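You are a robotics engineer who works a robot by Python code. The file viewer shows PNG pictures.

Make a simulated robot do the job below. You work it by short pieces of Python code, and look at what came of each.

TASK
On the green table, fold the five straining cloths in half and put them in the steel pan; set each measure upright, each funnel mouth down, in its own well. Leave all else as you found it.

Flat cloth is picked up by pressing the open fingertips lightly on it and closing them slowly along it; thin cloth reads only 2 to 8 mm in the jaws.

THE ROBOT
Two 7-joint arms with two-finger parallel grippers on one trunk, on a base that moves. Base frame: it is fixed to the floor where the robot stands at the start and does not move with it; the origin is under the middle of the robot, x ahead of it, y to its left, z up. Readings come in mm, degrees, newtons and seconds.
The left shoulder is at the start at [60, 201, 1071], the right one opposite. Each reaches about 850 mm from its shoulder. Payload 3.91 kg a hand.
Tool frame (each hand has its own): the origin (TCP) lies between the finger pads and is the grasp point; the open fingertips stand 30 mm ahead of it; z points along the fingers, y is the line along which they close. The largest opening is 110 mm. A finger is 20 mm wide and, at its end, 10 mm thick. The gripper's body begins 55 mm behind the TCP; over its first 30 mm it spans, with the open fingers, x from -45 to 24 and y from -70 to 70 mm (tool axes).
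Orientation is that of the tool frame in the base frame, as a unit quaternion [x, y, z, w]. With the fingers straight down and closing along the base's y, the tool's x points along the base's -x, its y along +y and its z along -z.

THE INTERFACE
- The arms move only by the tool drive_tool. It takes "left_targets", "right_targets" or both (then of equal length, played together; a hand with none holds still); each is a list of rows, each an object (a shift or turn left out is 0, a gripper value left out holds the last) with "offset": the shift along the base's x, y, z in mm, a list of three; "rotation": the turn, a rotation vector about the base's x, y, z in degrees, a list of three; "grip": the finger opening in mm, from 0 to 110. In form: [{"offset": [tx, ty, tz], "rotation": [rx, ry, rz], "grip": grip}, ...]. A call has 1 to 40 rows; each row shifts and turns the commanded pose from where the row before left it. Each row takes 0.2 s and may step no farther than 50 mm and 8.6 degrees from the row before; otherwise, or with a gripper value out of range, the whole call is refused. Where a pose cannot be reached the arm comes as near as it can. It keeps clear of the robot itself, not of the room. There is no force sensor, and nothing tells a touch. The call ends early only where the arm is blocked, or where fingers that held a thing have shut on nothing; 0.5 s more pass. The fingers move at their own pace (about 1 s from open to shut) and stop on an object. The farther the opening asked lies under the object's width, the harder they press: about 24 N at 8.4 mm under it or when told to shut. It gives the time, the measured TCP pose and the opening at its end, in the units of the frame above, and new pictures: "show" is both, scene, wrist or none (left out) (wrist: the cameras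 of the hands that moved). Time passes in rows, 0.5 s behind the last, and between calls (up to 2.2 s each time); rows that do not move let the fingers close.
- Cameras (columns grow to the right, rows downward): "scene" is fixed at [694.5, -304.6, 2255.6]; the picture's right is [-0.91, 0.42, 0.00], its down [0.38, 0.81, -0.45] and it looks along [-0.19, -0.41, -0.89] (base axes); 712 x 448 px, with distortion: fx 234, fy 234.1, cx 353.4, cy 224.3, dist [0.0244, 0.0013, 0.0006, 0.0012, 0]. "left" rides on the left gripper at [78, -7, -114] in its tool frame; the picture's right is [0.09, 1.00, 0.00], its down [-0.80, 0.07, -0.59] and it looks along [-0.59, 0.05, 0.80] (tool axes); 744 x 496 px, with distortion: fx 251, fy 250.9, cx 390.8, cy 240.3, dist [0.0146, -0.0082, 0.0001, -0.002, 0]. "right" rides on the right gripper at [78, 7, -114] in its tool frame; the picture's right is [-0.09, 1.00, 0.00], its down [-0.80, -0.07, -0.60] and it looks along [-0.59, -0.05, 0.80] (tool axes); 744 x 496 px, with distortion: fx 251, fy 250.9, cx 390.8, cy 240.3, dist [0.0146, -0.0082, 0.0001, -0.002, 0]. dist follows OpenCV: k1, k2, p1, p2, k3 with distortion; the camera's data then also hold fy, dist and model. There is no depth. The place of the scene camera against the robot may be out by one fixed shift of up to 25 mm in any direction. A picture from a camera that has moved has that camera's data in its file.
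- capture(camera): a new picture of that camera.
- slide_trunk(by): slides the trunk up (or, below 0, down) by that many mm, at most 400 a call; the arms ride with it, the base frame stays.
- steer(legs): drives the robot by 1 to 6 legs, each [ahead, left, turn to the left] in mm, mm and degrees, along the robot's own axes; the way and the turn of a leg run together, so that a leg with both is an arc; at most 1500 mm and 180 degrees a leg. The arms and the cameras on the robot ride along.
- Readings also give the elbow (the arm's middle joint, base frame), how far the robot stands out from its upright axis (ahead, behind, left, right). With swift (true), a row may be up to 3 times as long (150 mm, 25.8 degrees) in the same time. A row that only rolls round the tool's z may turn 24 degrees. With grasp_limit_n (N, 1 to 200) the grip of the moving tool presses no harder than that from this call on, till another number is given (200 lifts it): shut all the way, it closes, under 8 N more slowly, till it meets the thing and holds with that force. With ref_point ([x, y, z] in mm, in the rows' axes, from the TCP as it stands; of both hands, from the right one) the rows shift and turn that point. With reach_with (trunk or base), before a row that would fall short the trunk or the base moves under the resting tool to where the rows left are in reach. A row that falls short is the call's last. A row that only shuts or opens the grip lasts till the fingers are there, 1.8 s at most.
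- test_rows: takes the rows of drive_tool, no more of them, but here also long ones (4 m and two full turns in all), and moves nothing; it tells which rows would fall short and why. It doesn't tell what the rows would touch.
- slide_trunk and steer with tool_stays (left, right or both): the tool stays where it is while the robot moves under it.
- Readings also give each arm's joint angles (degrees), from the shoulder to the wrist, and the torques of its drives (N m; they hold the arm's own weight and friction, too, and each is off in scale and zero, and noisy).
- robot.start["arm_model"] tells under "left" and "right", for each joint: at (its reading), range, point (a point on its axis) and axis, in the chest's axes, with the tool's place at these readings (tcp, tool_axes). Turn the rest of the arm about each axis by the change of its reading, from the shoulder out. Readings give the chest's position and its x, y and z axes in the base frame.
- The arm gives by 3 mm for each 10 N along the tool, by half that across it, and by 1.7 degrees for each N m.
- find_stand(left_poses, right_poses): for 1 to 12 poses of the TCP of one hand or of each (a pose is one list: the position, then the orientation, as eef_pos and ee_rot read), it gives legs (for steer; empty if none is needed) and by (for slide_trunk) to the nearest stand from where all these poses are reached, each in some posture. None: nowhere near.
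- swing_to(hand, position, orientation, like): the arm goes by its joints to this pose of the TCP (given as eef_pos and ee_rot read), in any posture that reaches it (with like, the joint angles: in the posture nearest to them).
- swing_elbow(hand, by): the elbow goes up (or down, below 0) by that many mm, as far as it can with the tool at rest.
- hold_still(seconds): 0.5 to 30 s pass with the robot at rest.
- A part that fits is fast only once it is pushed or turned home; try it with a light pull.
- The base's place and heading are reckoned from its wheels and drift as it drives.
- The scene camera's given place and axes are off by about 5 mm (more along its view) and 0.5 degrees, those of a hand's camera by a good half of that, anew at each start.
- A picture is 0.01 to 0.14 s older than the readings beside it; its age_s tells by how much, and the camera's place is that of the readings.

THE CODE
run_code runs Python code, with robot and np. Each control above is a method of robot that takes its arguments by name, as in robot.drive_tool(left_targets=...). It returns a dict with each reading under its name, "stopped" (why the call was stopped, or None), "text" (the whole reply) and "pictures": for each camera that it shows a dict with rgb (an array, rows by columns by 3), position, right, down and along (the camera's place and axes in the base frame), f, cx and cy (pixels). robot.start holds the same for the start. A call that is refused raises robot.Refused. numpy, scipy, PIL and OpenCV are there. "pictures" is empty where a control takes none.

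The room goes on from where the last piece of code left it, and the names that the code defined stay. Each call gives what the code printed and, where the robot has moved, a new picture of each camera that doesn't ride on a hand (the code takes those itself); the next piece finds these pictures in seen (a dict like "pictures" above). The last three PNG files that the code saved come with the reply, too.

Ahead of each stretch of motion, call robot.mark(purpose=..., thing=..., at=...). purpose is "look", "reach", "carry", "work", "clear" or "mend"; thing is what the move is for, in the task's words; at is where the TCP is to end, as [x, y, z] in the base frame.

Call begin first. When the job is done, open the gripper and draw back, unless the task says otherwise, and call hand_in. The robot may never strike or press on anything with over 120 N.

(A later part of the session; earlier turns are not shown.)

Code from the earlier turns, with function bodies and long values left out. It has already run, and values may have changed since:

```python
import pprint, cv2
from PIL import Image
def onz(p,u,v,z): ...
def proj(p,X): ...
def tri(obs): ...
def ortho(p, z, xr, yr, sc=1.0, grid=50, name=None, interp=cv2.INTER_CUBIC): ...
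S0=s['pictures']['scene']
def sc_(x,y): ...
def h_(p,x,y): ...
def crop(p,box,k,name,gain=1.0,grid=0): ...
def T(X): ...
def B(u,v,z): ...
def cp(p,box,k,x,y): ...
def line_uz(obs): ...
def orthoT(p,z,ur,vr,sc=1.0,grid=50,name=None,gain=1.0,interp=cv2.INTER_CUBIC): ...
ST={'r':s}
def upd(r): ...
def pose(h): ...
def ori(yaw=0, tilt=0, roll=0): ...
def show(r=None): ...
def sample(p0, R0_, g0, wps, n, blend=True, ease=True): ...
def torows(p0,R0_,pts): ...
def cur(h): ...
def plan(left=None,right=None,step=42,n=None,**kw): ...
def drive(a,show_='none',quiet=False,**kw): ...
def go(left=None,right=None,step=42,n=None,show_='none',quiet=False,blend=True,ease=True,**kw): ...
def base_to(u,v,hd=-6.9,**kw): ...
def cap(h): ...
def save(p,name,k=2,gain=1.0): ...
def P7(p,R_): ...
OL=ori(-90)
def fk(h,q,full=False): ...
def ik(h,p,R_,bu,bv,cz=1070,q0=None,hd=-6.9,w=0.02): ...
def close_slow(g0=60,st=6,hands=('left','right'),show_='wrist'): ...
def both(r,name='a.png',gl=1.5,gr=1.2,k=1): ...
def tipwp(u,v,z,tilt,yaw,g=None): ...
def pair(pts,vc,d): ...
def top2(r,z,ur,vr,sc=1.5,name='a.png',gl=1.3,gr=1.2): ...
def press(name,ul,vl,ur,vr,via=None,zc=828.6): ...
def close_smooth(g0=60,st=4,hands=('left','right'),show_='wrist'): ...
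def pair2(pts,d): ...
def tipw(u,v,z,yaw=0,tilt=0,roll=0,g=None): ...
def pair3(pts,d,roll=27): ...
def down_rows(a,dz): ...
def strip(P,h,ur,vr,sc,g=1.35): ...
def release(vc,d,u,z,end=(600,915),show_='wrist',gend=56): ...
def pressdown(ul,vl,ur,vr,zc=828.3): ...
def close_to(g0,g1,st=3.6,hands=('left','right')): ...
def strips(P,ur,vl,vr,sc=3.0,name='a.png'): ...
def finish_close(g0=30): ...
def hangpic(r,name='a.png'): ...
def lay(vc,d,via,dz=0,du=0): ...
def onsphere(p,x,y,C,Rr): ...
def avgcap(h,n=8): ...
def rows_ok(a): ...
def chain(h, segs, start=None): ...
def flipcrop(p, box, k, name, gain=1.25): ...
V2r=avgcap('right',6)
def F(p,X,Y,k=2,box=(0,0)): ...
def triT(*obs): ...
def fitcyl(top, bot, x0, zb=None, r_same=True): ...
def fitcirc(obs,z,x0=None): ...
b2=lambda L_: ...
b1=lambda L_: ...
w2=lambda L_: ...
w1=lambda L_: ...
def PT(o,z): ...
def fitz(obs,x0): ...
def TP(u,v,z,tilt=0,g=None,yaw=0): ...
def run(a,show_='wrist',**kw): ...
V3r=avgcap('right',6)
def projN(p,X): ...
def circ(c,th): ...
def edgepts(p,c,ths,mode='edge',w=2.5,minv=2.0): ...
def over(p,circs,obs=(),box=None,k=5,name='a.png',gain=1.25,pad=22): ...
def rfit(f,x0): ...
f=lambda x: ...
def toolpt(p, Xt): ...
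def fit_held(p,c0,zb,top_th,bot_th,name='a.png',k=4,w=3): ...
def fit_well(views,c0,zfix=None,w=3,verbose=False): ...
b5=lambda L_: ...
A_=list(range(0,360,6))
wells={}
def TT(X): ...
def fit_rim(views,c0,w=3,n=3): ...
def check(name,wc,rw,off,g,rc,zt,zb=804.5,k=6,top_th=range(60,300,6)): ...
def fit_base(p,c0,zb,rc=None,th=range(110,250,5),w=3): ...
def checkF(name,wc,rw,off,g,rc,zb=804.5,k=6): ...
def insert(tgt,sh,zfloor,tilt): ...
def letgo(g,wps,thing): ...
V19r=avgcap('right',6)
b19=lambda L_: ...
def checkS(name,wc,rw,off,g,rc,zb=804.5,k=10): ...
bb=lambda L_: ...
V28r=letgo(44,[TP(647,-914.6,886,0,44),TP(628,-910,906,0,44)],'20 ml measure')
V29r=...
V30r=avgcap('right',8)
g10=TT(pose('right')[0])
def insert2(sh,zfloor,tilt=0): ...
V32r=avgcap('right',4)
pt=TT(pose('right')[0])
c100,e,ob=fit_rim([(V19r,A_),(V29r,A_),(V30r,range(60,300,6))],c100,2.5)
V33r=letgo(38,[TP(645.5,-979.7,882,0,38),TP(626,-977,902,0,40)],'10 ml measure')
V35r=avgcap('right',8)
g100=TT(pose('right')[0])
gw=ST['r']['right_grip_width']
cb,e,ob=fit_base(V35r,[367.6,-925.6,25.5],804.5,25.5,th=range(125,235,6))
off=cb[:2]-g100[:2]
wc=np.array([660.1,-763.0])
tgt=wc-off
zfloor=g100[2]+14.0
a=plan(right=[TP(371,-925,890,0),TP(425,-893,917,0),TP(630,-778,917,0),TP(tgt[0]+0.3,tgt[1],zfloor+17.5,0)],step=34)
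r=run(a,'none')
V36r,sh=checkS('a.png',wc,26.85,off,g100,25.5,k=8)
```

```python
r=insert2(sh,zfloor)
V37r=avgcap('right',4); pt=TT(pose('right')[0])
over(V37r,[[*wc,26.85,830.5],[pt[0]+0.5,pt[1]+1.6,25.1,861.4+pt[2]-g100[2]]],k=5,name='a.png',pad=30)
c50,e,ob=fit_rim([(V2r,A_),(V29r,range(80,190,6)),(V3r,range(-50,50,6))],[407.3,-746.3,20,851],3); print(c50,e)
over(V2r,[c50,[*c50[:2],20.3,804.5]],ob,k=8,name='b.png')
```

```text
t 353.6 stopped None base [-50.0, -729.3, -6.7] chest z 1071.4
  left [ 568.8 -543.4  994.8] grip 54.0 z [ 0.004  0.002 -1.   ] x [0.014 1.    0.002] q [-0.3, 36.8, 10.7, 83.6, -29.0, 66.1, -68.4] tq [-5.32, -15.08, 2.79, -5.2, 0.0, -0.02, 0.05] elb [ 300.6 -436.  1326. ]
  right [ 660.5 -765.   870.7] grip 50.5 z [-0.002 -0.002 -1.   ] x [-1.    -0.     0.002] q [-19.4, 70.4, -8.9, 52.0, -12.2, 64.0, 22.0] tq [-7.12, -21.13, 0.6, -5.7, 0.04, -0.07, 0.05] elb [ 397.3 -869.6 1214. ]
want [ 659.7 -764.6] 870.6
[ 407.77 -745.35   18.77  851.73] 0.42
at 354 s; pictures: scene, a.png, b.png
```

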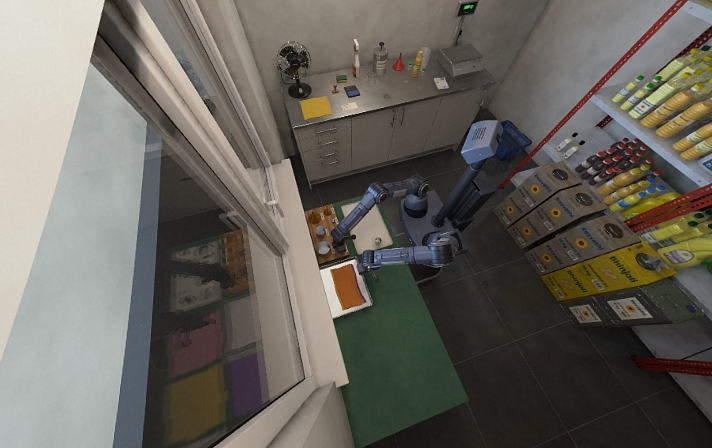

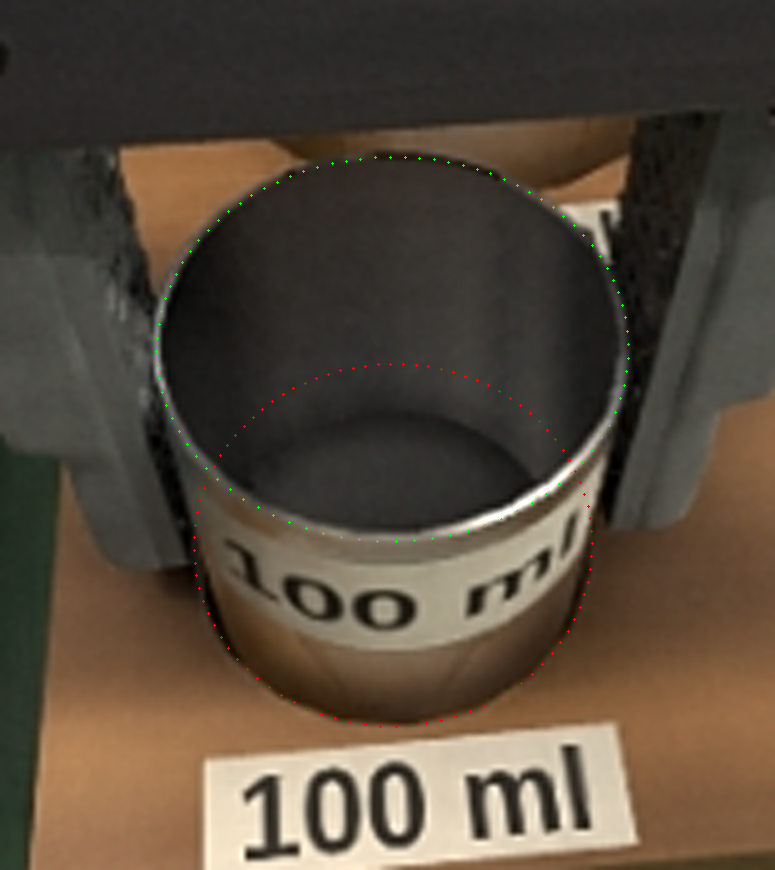

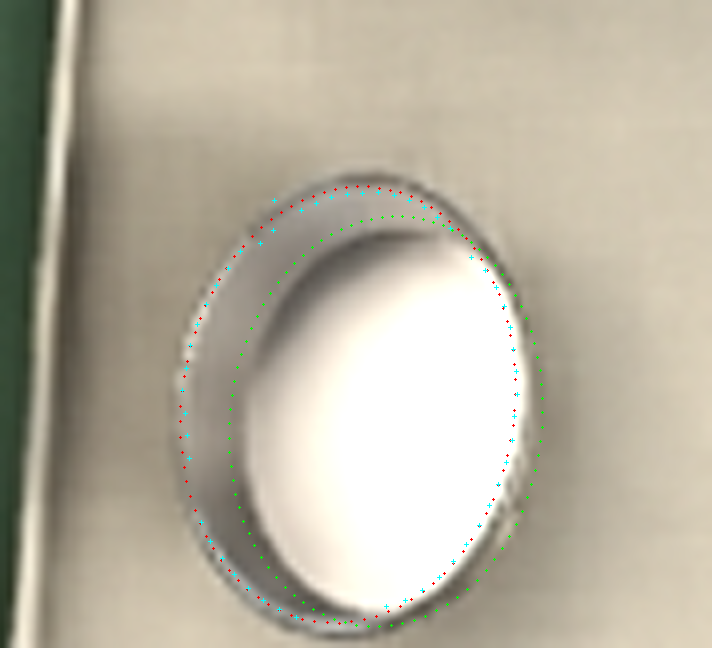

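```python
V38r=letgo(68,[TP(658,-765,896,0,68),TP(632,-764,922,0,66)],'100 ml measure')
flipcrop(V38r,(0,150,744,440),2,'b.png')
robot.mark(purpose='reach',thing='50 ml measure',at=[float(x) for x in B(406.5,-747.7,853)])
a=plan(right=[TP(510,-755,928,0,62),TP(422,-749,920,0,60),TP(406.8,-747.7,892,0,60),TP(406.8,-747.7,852.8,0,58)],step=36)
r=run(a,'none')
if r:
    V39r=avgcap('right',6)
    c,e=fit_held(V39r,[407.3,-746,19.6,850],804.5,range(40,320,6),range(120,240,6),name='a.png',k=6); print(c,e)
```

```text
t 358.0 stopped None base [-50.1, -729.3, -6.7] chest z 1071.4
  left [ 568.6 -543.4  994.9] grip 54.0 z [ 0.004  0.002 -1.   ] x [0.014 1.    0.002] q [-0.3, 36.9, 10.6, 83.4, -29.0, 66.2, -68.5] tq [-5.3, -14.75, 2.79, -5.42, 0.0, 0.02, 0.05] elb [ 300.6 -436.  1326. ]
  right [ 407.  -747.3  853.8] grip 57.0 z [ 0.  0. -1.] x [-1. -0.  0.] q [-39.1, 49.6, -12.9, 113.3, -15.8, 28.7, 44.3] tq [-4.3, -12.82, 0.25, -3.14, -0.04, 0.07, 0.12] elb [ 297.6 -852.4 1333. ]
[ 409.17 -746.03   20.1   852.14] 0.39
at 358 s; pictures: scene, b.png, a.png
```

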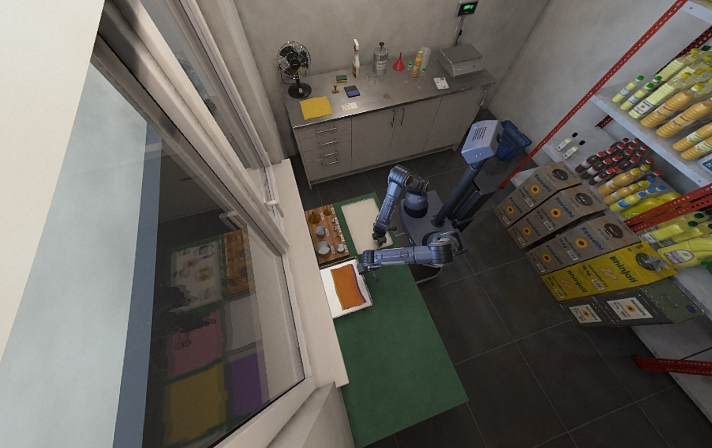

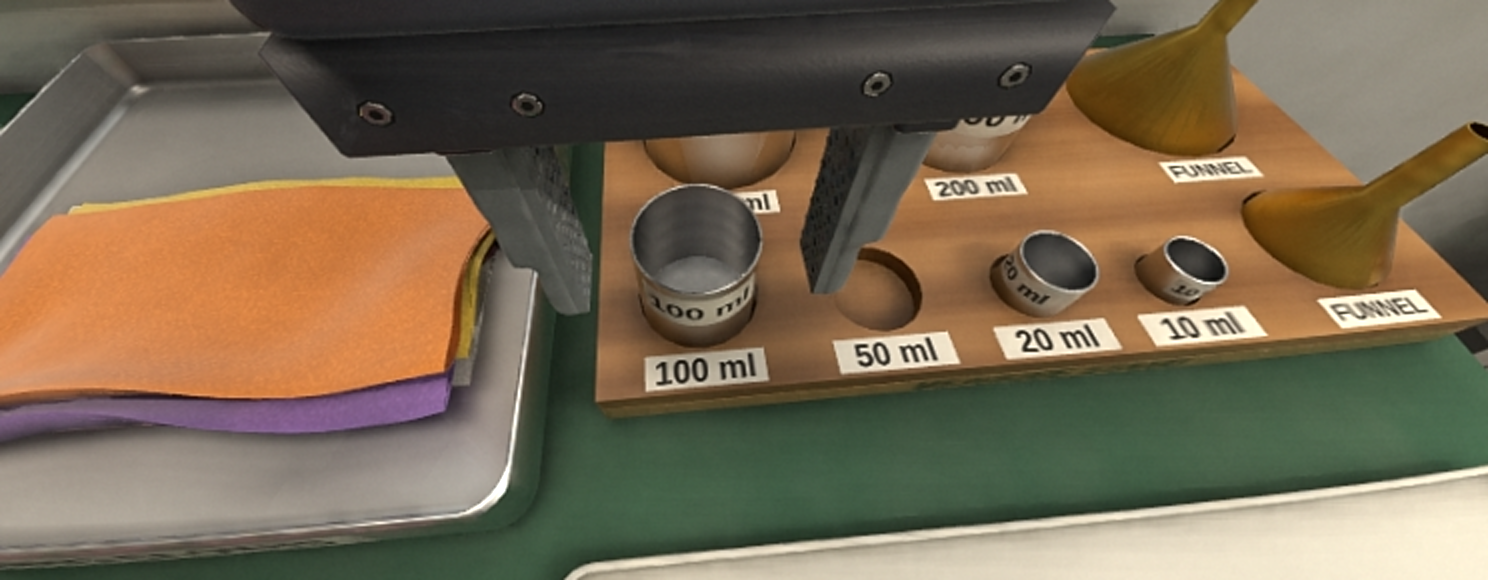

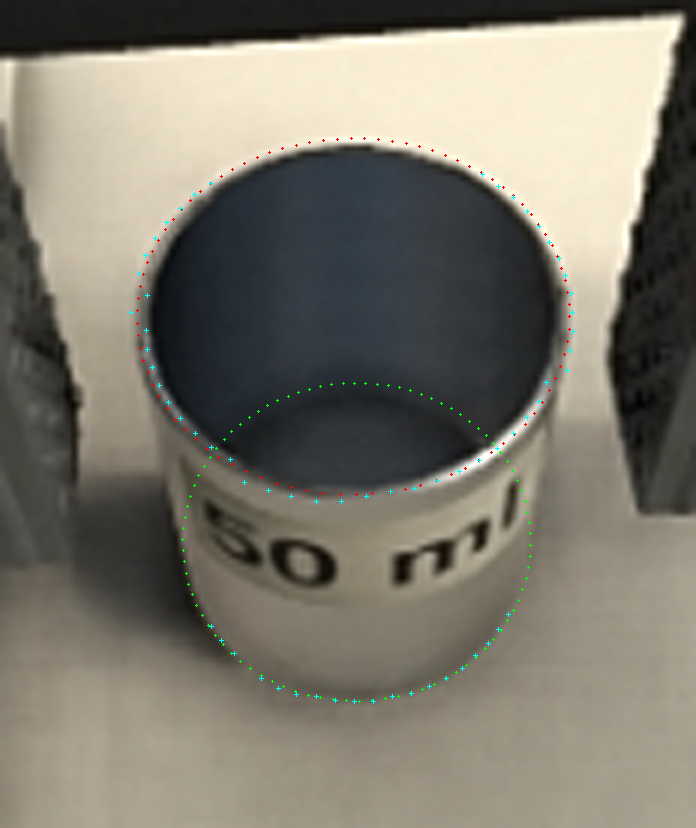

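```python
r=run({'right_targets':[{'grip':28.0},{}]},'none',grasp_limit_n=18)
V40r=avgcap('right',8); g50=TT(pose('right')[0]); gw=ST['r']['right_grip_width']
assert 37<gw<42
cb,e,ob=fit_base(V40r,[408.5,-746,20],804.5,20.0,th=range(125,235,6)); off=cb[:2]-g50[:2]; print(cb,e,off)
wc=np.array([655.3,-842.95]); tgt=wc-off; zfloor=g50[2]+14.0; print(tgt,zfloor)
robot.mark(purpose='carry',thing='50 ml measure to its well',at=[float(x) for x in B(*tgt,zfloor)])
a=plan(right=[TP(411,-749,886,0),TP(465,-775,913,0),TP(590,-836,915,0),TP(635,-844.5,908,0),TP(tgt[0]-0.1,tgt[1],zfloor+17.5,0)],step=34)
r=run(a,'none')
V41r,sh=checkS('a.png',wc,21.33,off,g50,20.0,k=9)
```

```text
t 359.1 stopped None base [-50.0, -729.3, -6.7] chest z 1071.4
  left [ 568.7 -543.2  994.8] grip 54.0 z [ 0.004  0.002 -1.   ] x [0.014 1.    0.002] q [-0.3, 36.9, 10.6, 83.4, -29.0, 66.2, -68.5] tq [-5.39, -14.87, 2.77, -5.29, 0.01, -0.01, 0.05] elb [ 300.6 -436.  1326. ]
  right [ 407.1 -746.8  853.9] grip 39.5 z [-0.002 -0.002 -1.   ] x [-1.    -0.     0.002] q [-39.1, 49.7, -12.9, 113.2, -15.7, 29.0, 44.3] tq [-3.83, -12.77, 0.04, -2.14, -0.01, 0.24, 0.05] elb [ 297.6 -852.4 1333. ]
[ 408.84 -744.99   20.  ] 0.18 [1.77294797 1.8151052 ]
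[ 653.52705203 -844.7651052 ] 867.9
t 361.9 stopped None base [-50.1, -729.3, -6.7] chest z 1071.4
  left [ 568.6 -543.6  995. ] grip 54.0 z [ 0.004  0.002 -1.   ] x [0.014 1.    0.002] q [-0.3, 36.7, 10.7, 83.6, -29.0, 66.1, -68.4] tq [-5.29, -14.28, 2.78, -5.54, 0.02, 0.02, 0.03] elb [ 299.6 -436.2 1326. ]
  right [ 653.8 -844.2  885.6] grip 39.5 z [-0.004 -0.002 -1.   ] x [-1.    -0.     0.004] q [-13.8, 62.4, -9.7, 60.7, -13.0, 61.2, 15.6] tq [-7.13, -19.88, 0.53, -5.48, 0.07, 0.08, 0.06] elb [ 388. -917. 1243.]
bottom [ 655.51 -842.53] 0.1 23 rel [1.76 1.64] z 836.2 well [ 655.15 -842.78] 0.09 25 shift [-0.36 -0.25]
at 362 s; pictures: scene, a.png
```

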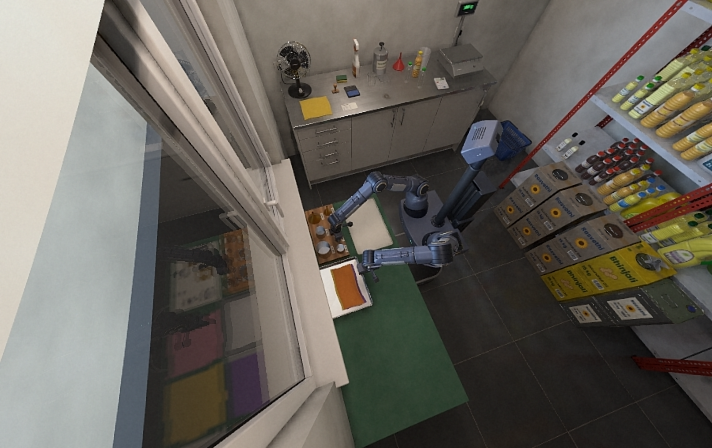

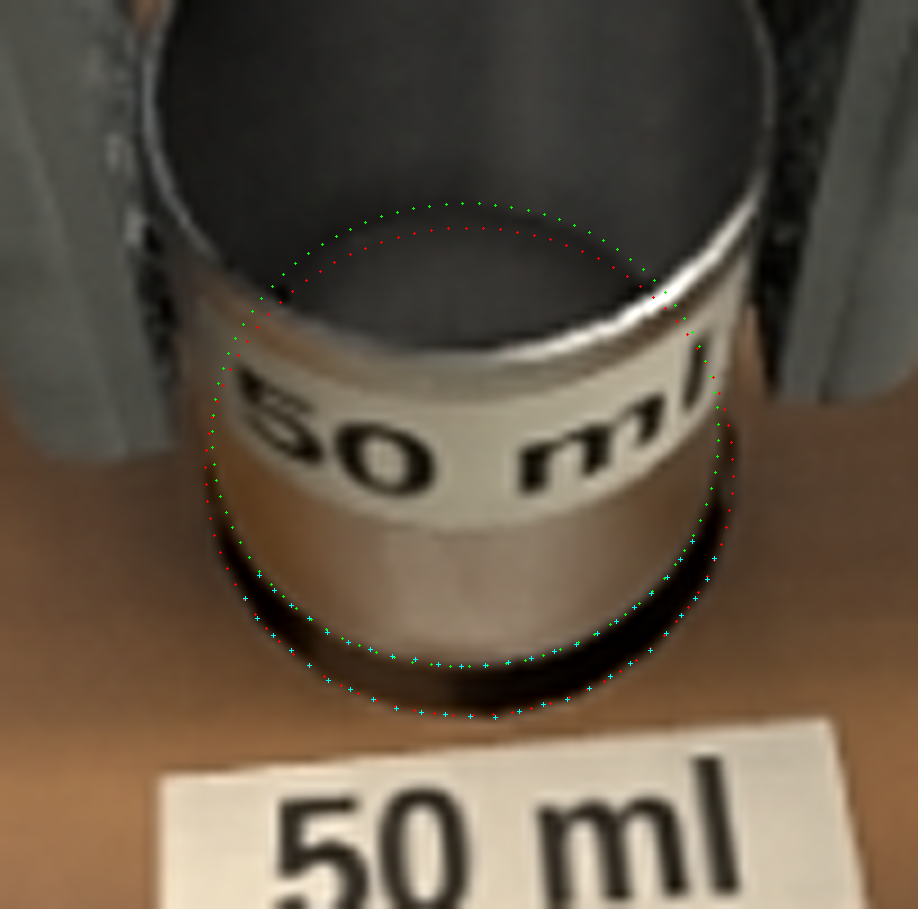

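```python
r=insert2(sh,zfloor)
V42r=avgcap('right',4); pt=TT(pose('right')[0])
over(V42r,[[*wc,21.33,830.5],[pt[0]+1.8,pt[1]+1.65,19.6,851.5+pt[2]-g50[2]]],k=5,name='a.png',pad=45)
V42l=avgcap('left',6)
save(V42l,'b.png',2,1.3)
```

```text
t 363.4 stopped None base [-50.0, -729.3, -6.7] chest z 1071.4
  left [ 568.7 -543.6  994.9] grip 54.0 z [ 0.004  0.002 -1.   ] x [0.014 1.    0.002] q [-0.3, 36.8, 10.7, 83.5, -29.0, 66.1, -68.4] tq [-5.35, -14.99, 2.84, -5.14, 0.02, -0.01, 0.06] elb [ 300.6 -436.  1326. ]
  right [ 654.  -844.8  868.3] grip 39.5 z [-0.004 -0.002 -1.   ] x [-1.    -0.     0.004] q [-13.1, 64.0, -9.7, 60.7, -13.0, 59.4, 15.6] tq [-7.14, -20.36, 0.68, -5.27, 0.02, 0.06, 0.05] elb [ 392.9 -916.4 1234. ]
want [ 653.4 -844.4] 867.9
at 363 s; pictures: scene, a.png, b.png
```

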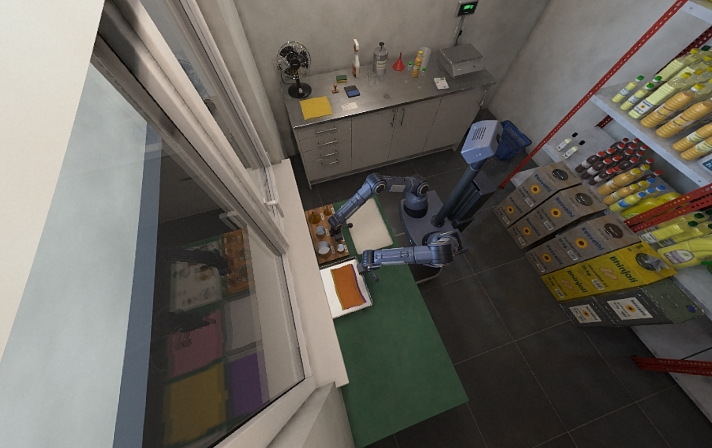

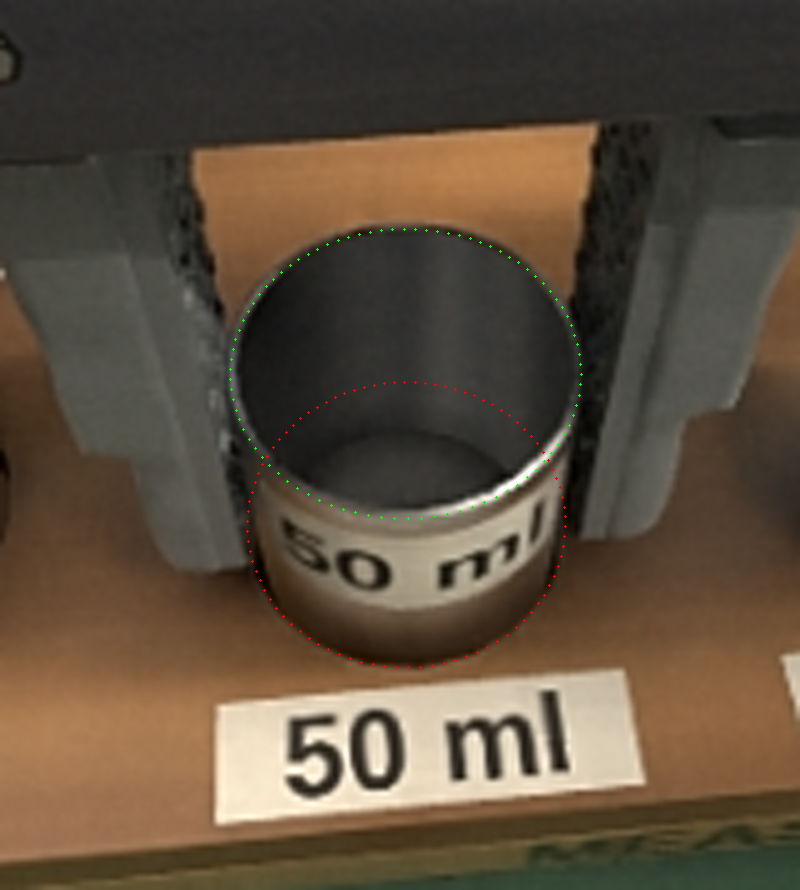

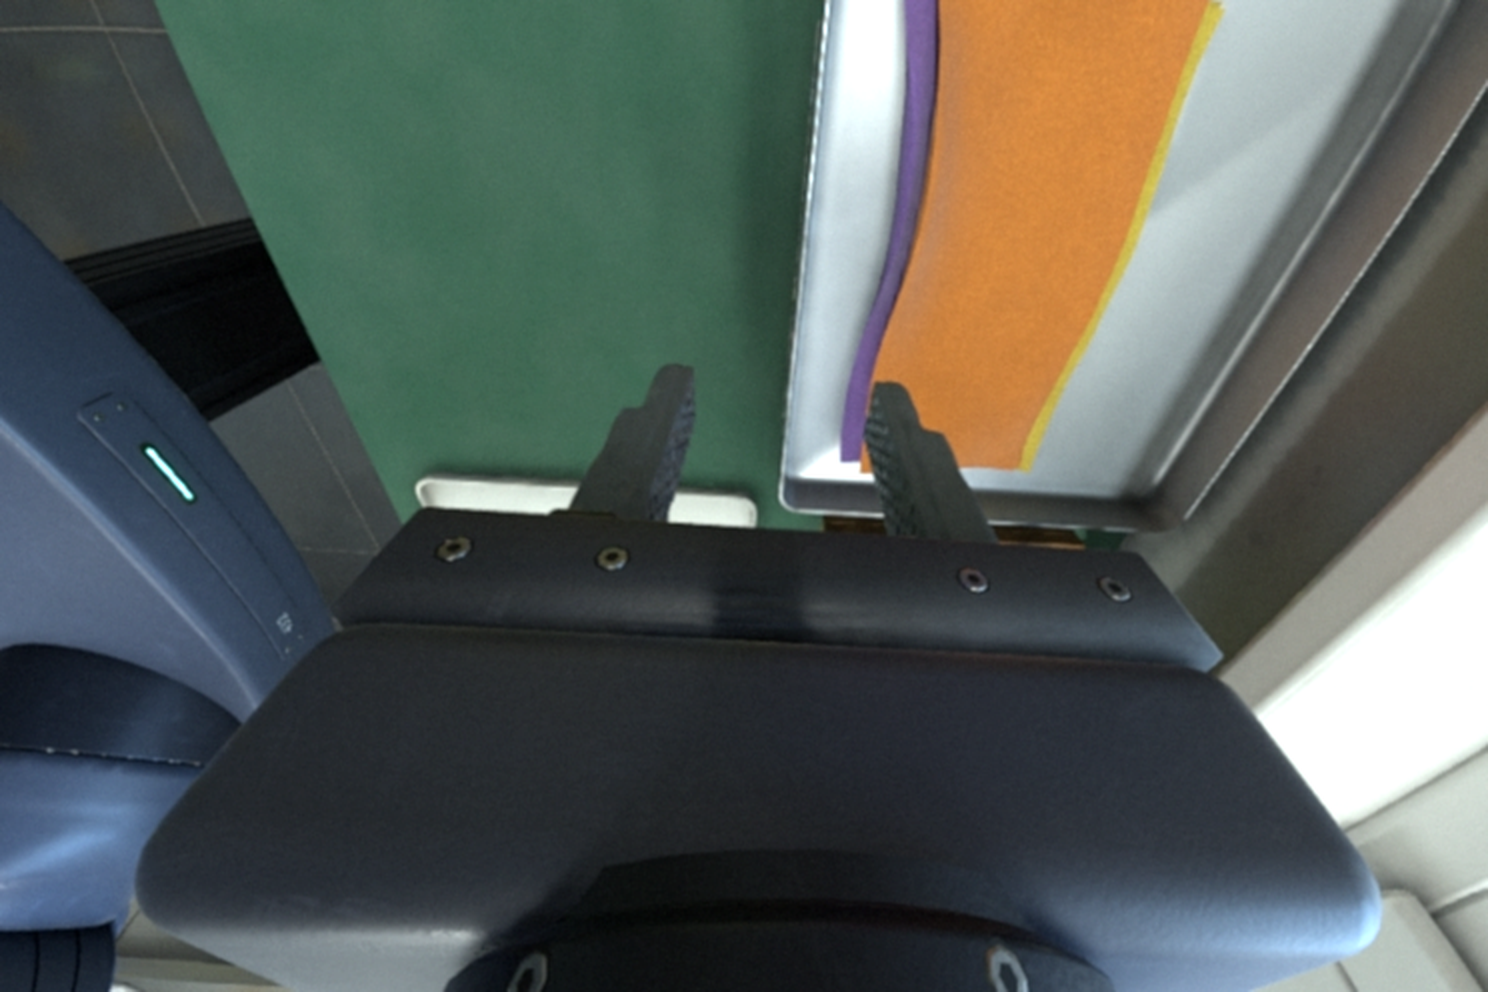

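```python
robot.mark(purpose='clear',thing='50 ml measure',at=[float(x) for x in B(535,-885,1030)])
ra=[{'grip':54.0}]+chain('right',[([TP(653,-844.7,892,0,54),TP(640,-845,922,0,56)],3,False),([TP(590,-862,985,8,84),TP(535,-885,1030,17,104)],6,True)],start=(*cur('right'),54.0))
la=[{} for _ in range(4)]+chain('left',[([(B(490,-530,1030),OL,70)],6,True)])
a={'left_targets':la,'right_targets':ra}
print(rows_ok(a))
r=run(a,'none')
V43r=avgcap('right',8)
flipcrop(V43r,(0,150,744,496),2,'a.png')
flipcrop(V43r,(200,210,560,400),4,'b.png')
```

```text
(np.float64(31.1), np.float64(3.7), 10)
t 366.3 stopped None base [-50.0, -729.3, -6.7] chest z 1071.4
  left [ 490.4 -530.5 1029.8] grip 69.2 z [-0.003  0.003 -1.   ] x [-0.002  1.     0.003] q [0.3, 22.5, 11.6, 98.6, -26.8, 65.8, -66.7] tq [-4.37, -11.27, 2.59, -5.6, 0.06, 0.08, 0.03] elb [ 227.1 -419.8 1365. ]
  right [ 536.  -884.7 1030.7] grip 104.1 z [ 0.293 -0.    -0.956] x [-0.956  0.001 -0.293] q [-26.9, 23.9, -16.0, 101.9, -23.5, 44.3, 25.2] tq [-3.6, -10.19, 0.96, -5.27, -0.08, -0.33, 0.04] elb [ 220.  -977.6 1383. ]
at 366 s; pictures: scene, a.png, b.png
```

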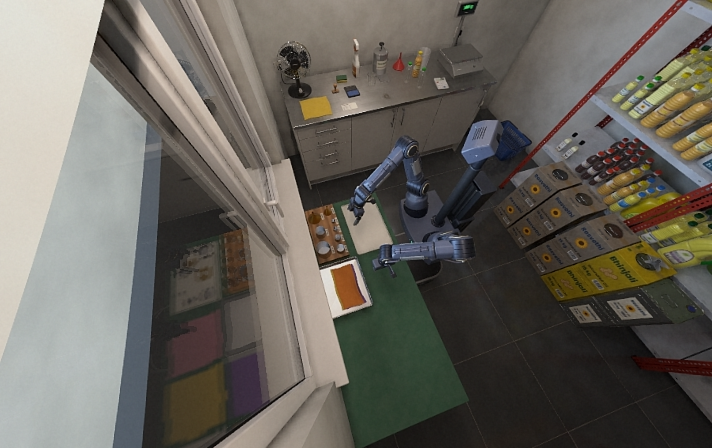

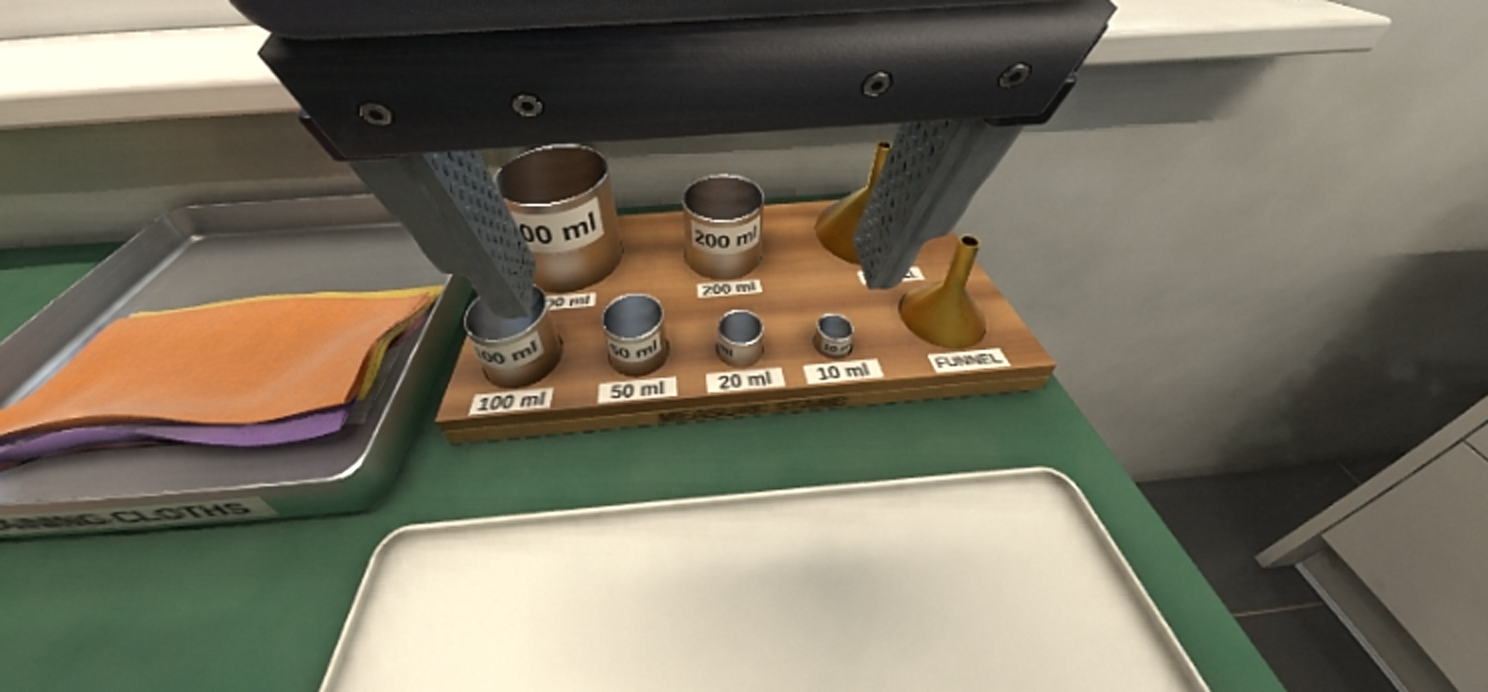

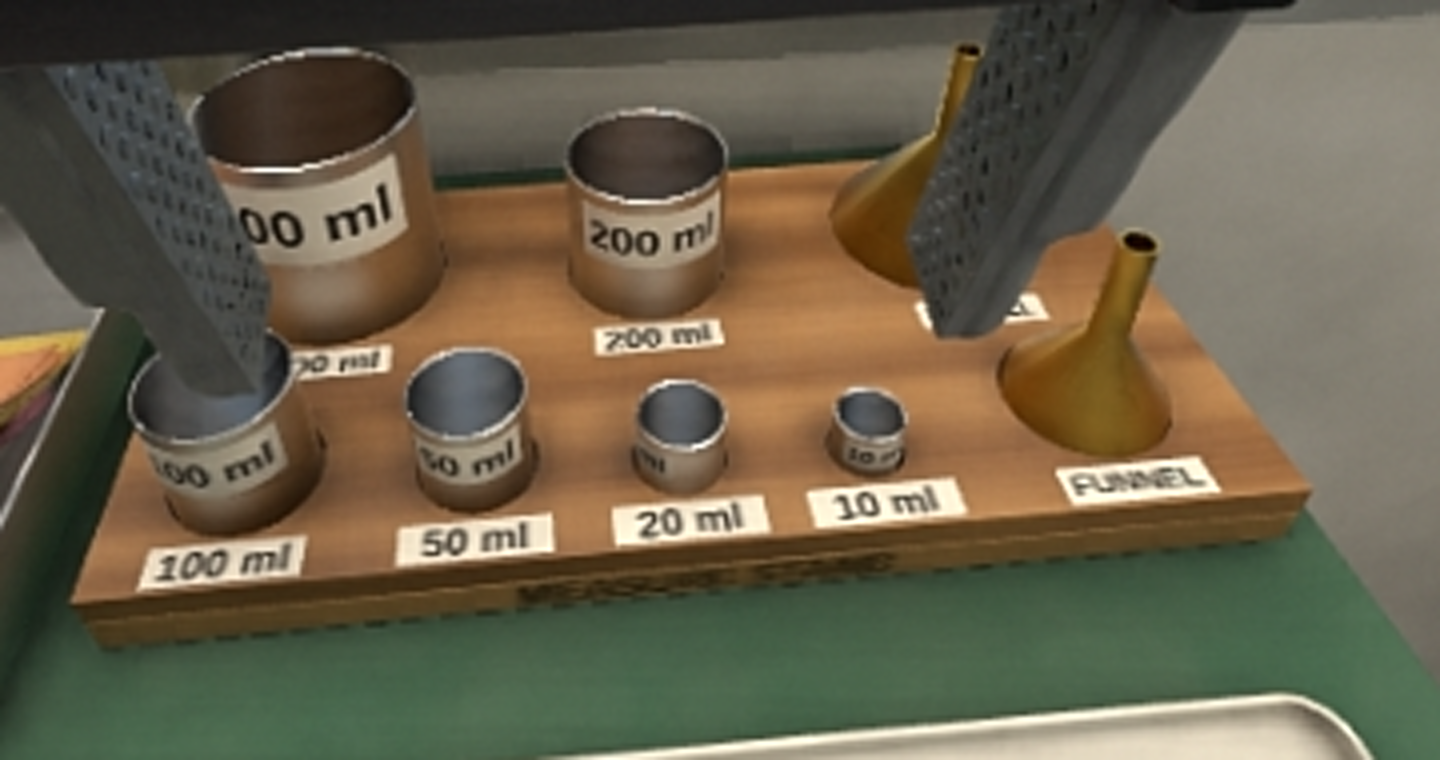

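```python
exp={'500':[762.1,-782.9,42.35,914.8],'200':[751.4,-913,31.5,889.4],'100':[660.2,-763,25.1,875.4],'50':[655.2,-842.9,19.6,865.5],'20':[650.3,-912.9,14.5,854],'10':[647.5,-977.9,11.6,847.5],'FL':[763.6,-1042.7,5.6,919],'FS':[663.4,-1062.9,5.6,903.2]}
over(V43r,list(exp.values()),box=(215,215,510,350),k=5,name='a.png')
flipcrop(V43r,(0,270,250,420),6,'b.png',1.4)
ps=[cap('scene') for _ in range(10)]
Se=np.mean([q['rgb'].astype(float) for q in ps],0)
S0f=S0['rgb'].astype(float); g=Se.mean()/S0f.mean()
df=np.abs(cv2.GaussianBlur(Se/g-S0f,(3,3),0)).max(2)
Image.fromarray(np.vstack([np.hstack([S0['rgb'],Se.astype(np.uint8)]),np.hstack([np.repeat(np.clip(df*4,0,255).astype(np.uint8)[...,None],3,2),cv2.resize(Se[190:330,270:492].astype(np.uint8),(712,448),interpolation=cv2.INTER_CUBIC)])])).save('c.png')
```

```text
at 366 s; pictures: a.png, b.png, c.png
```

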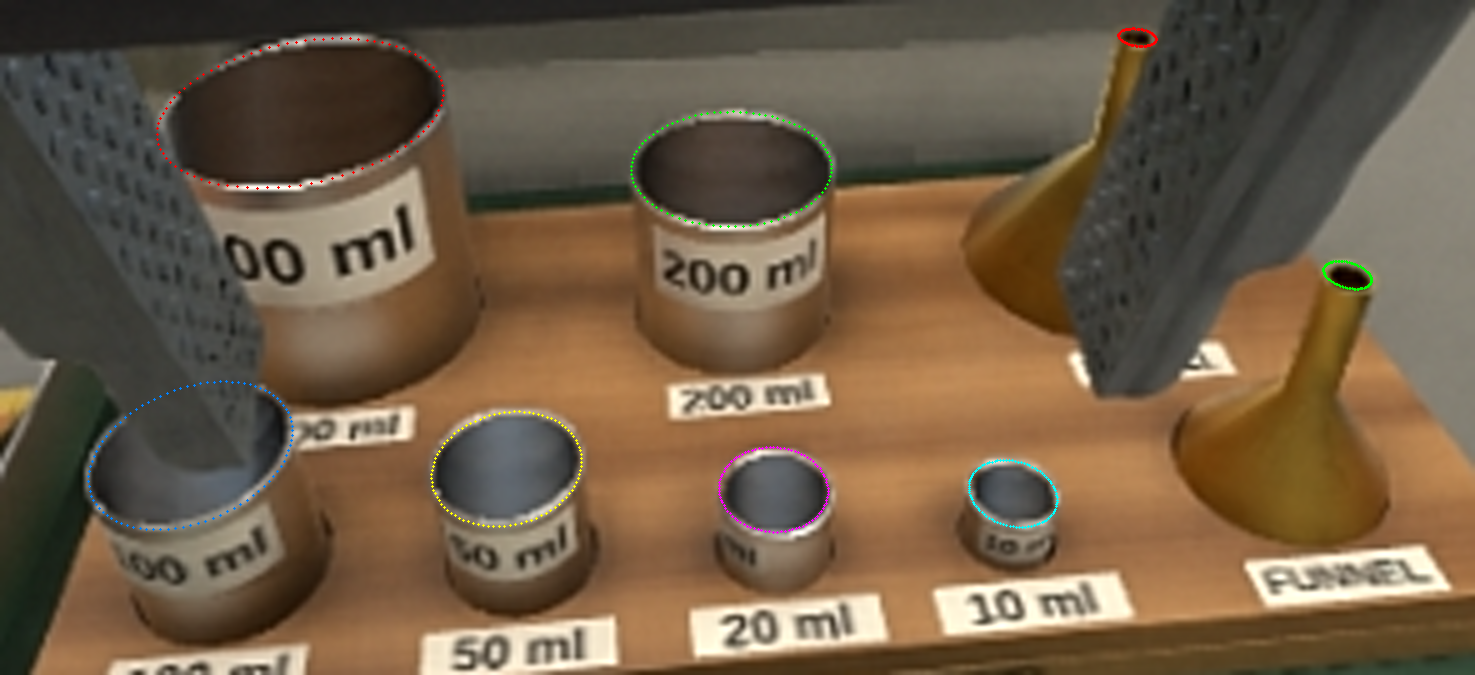

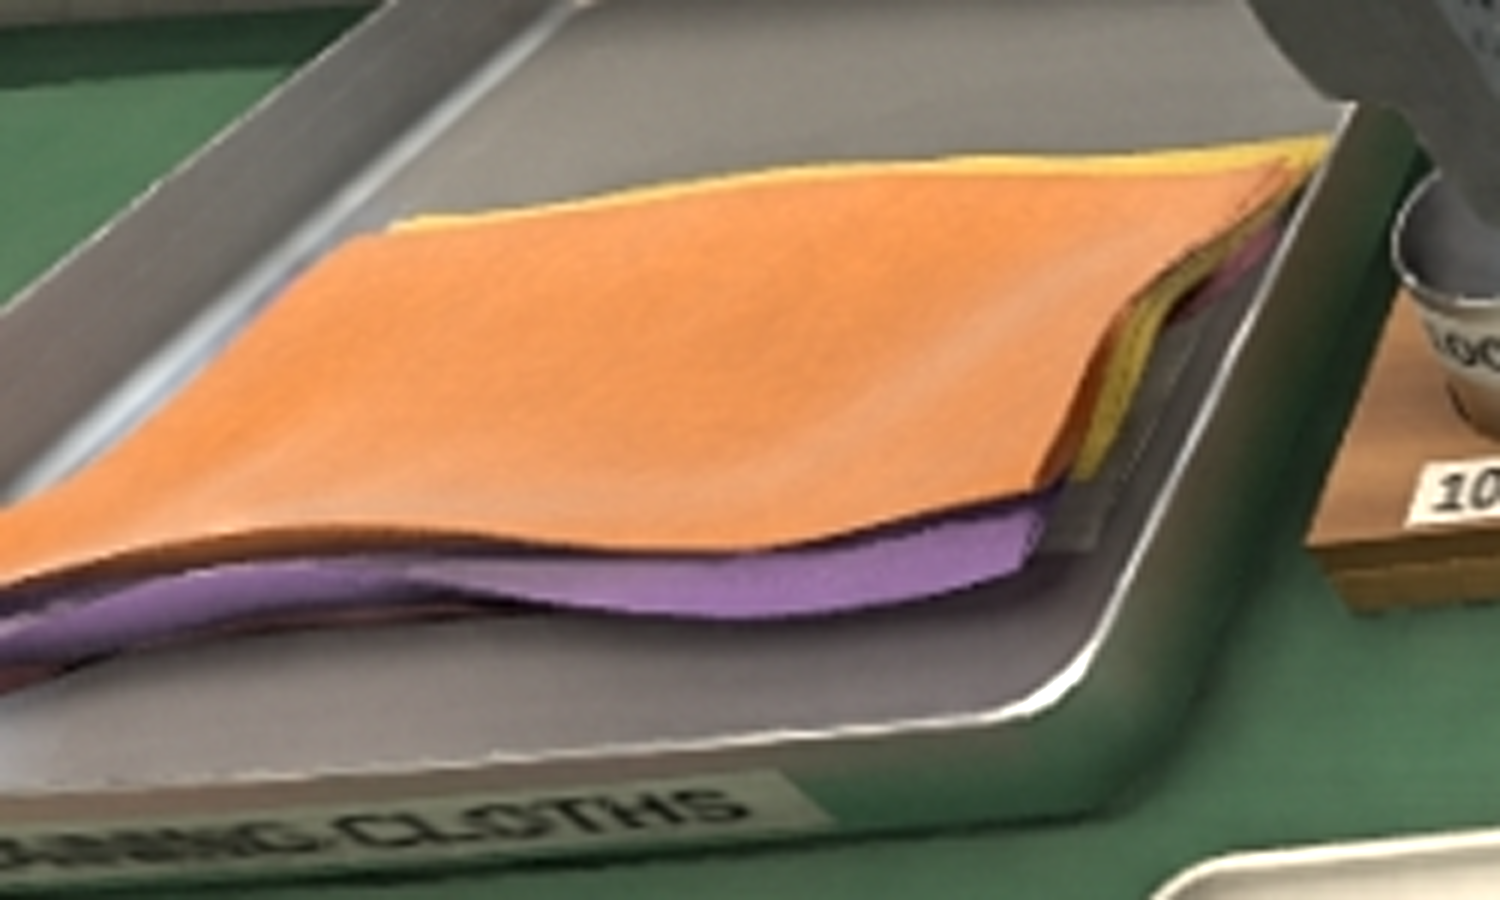

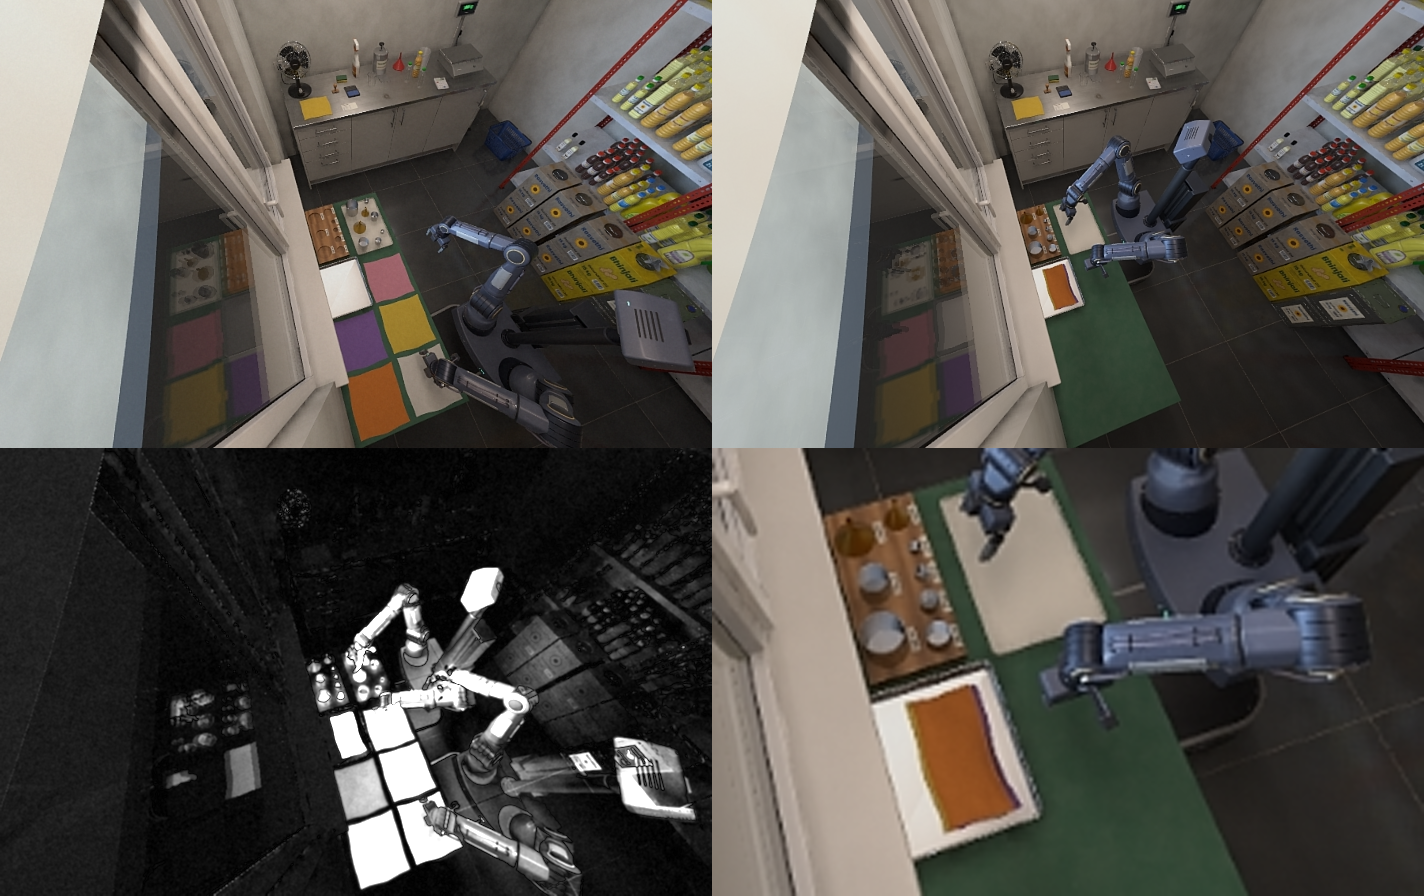

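Request:
hand_in()

```text
Handed in.
```

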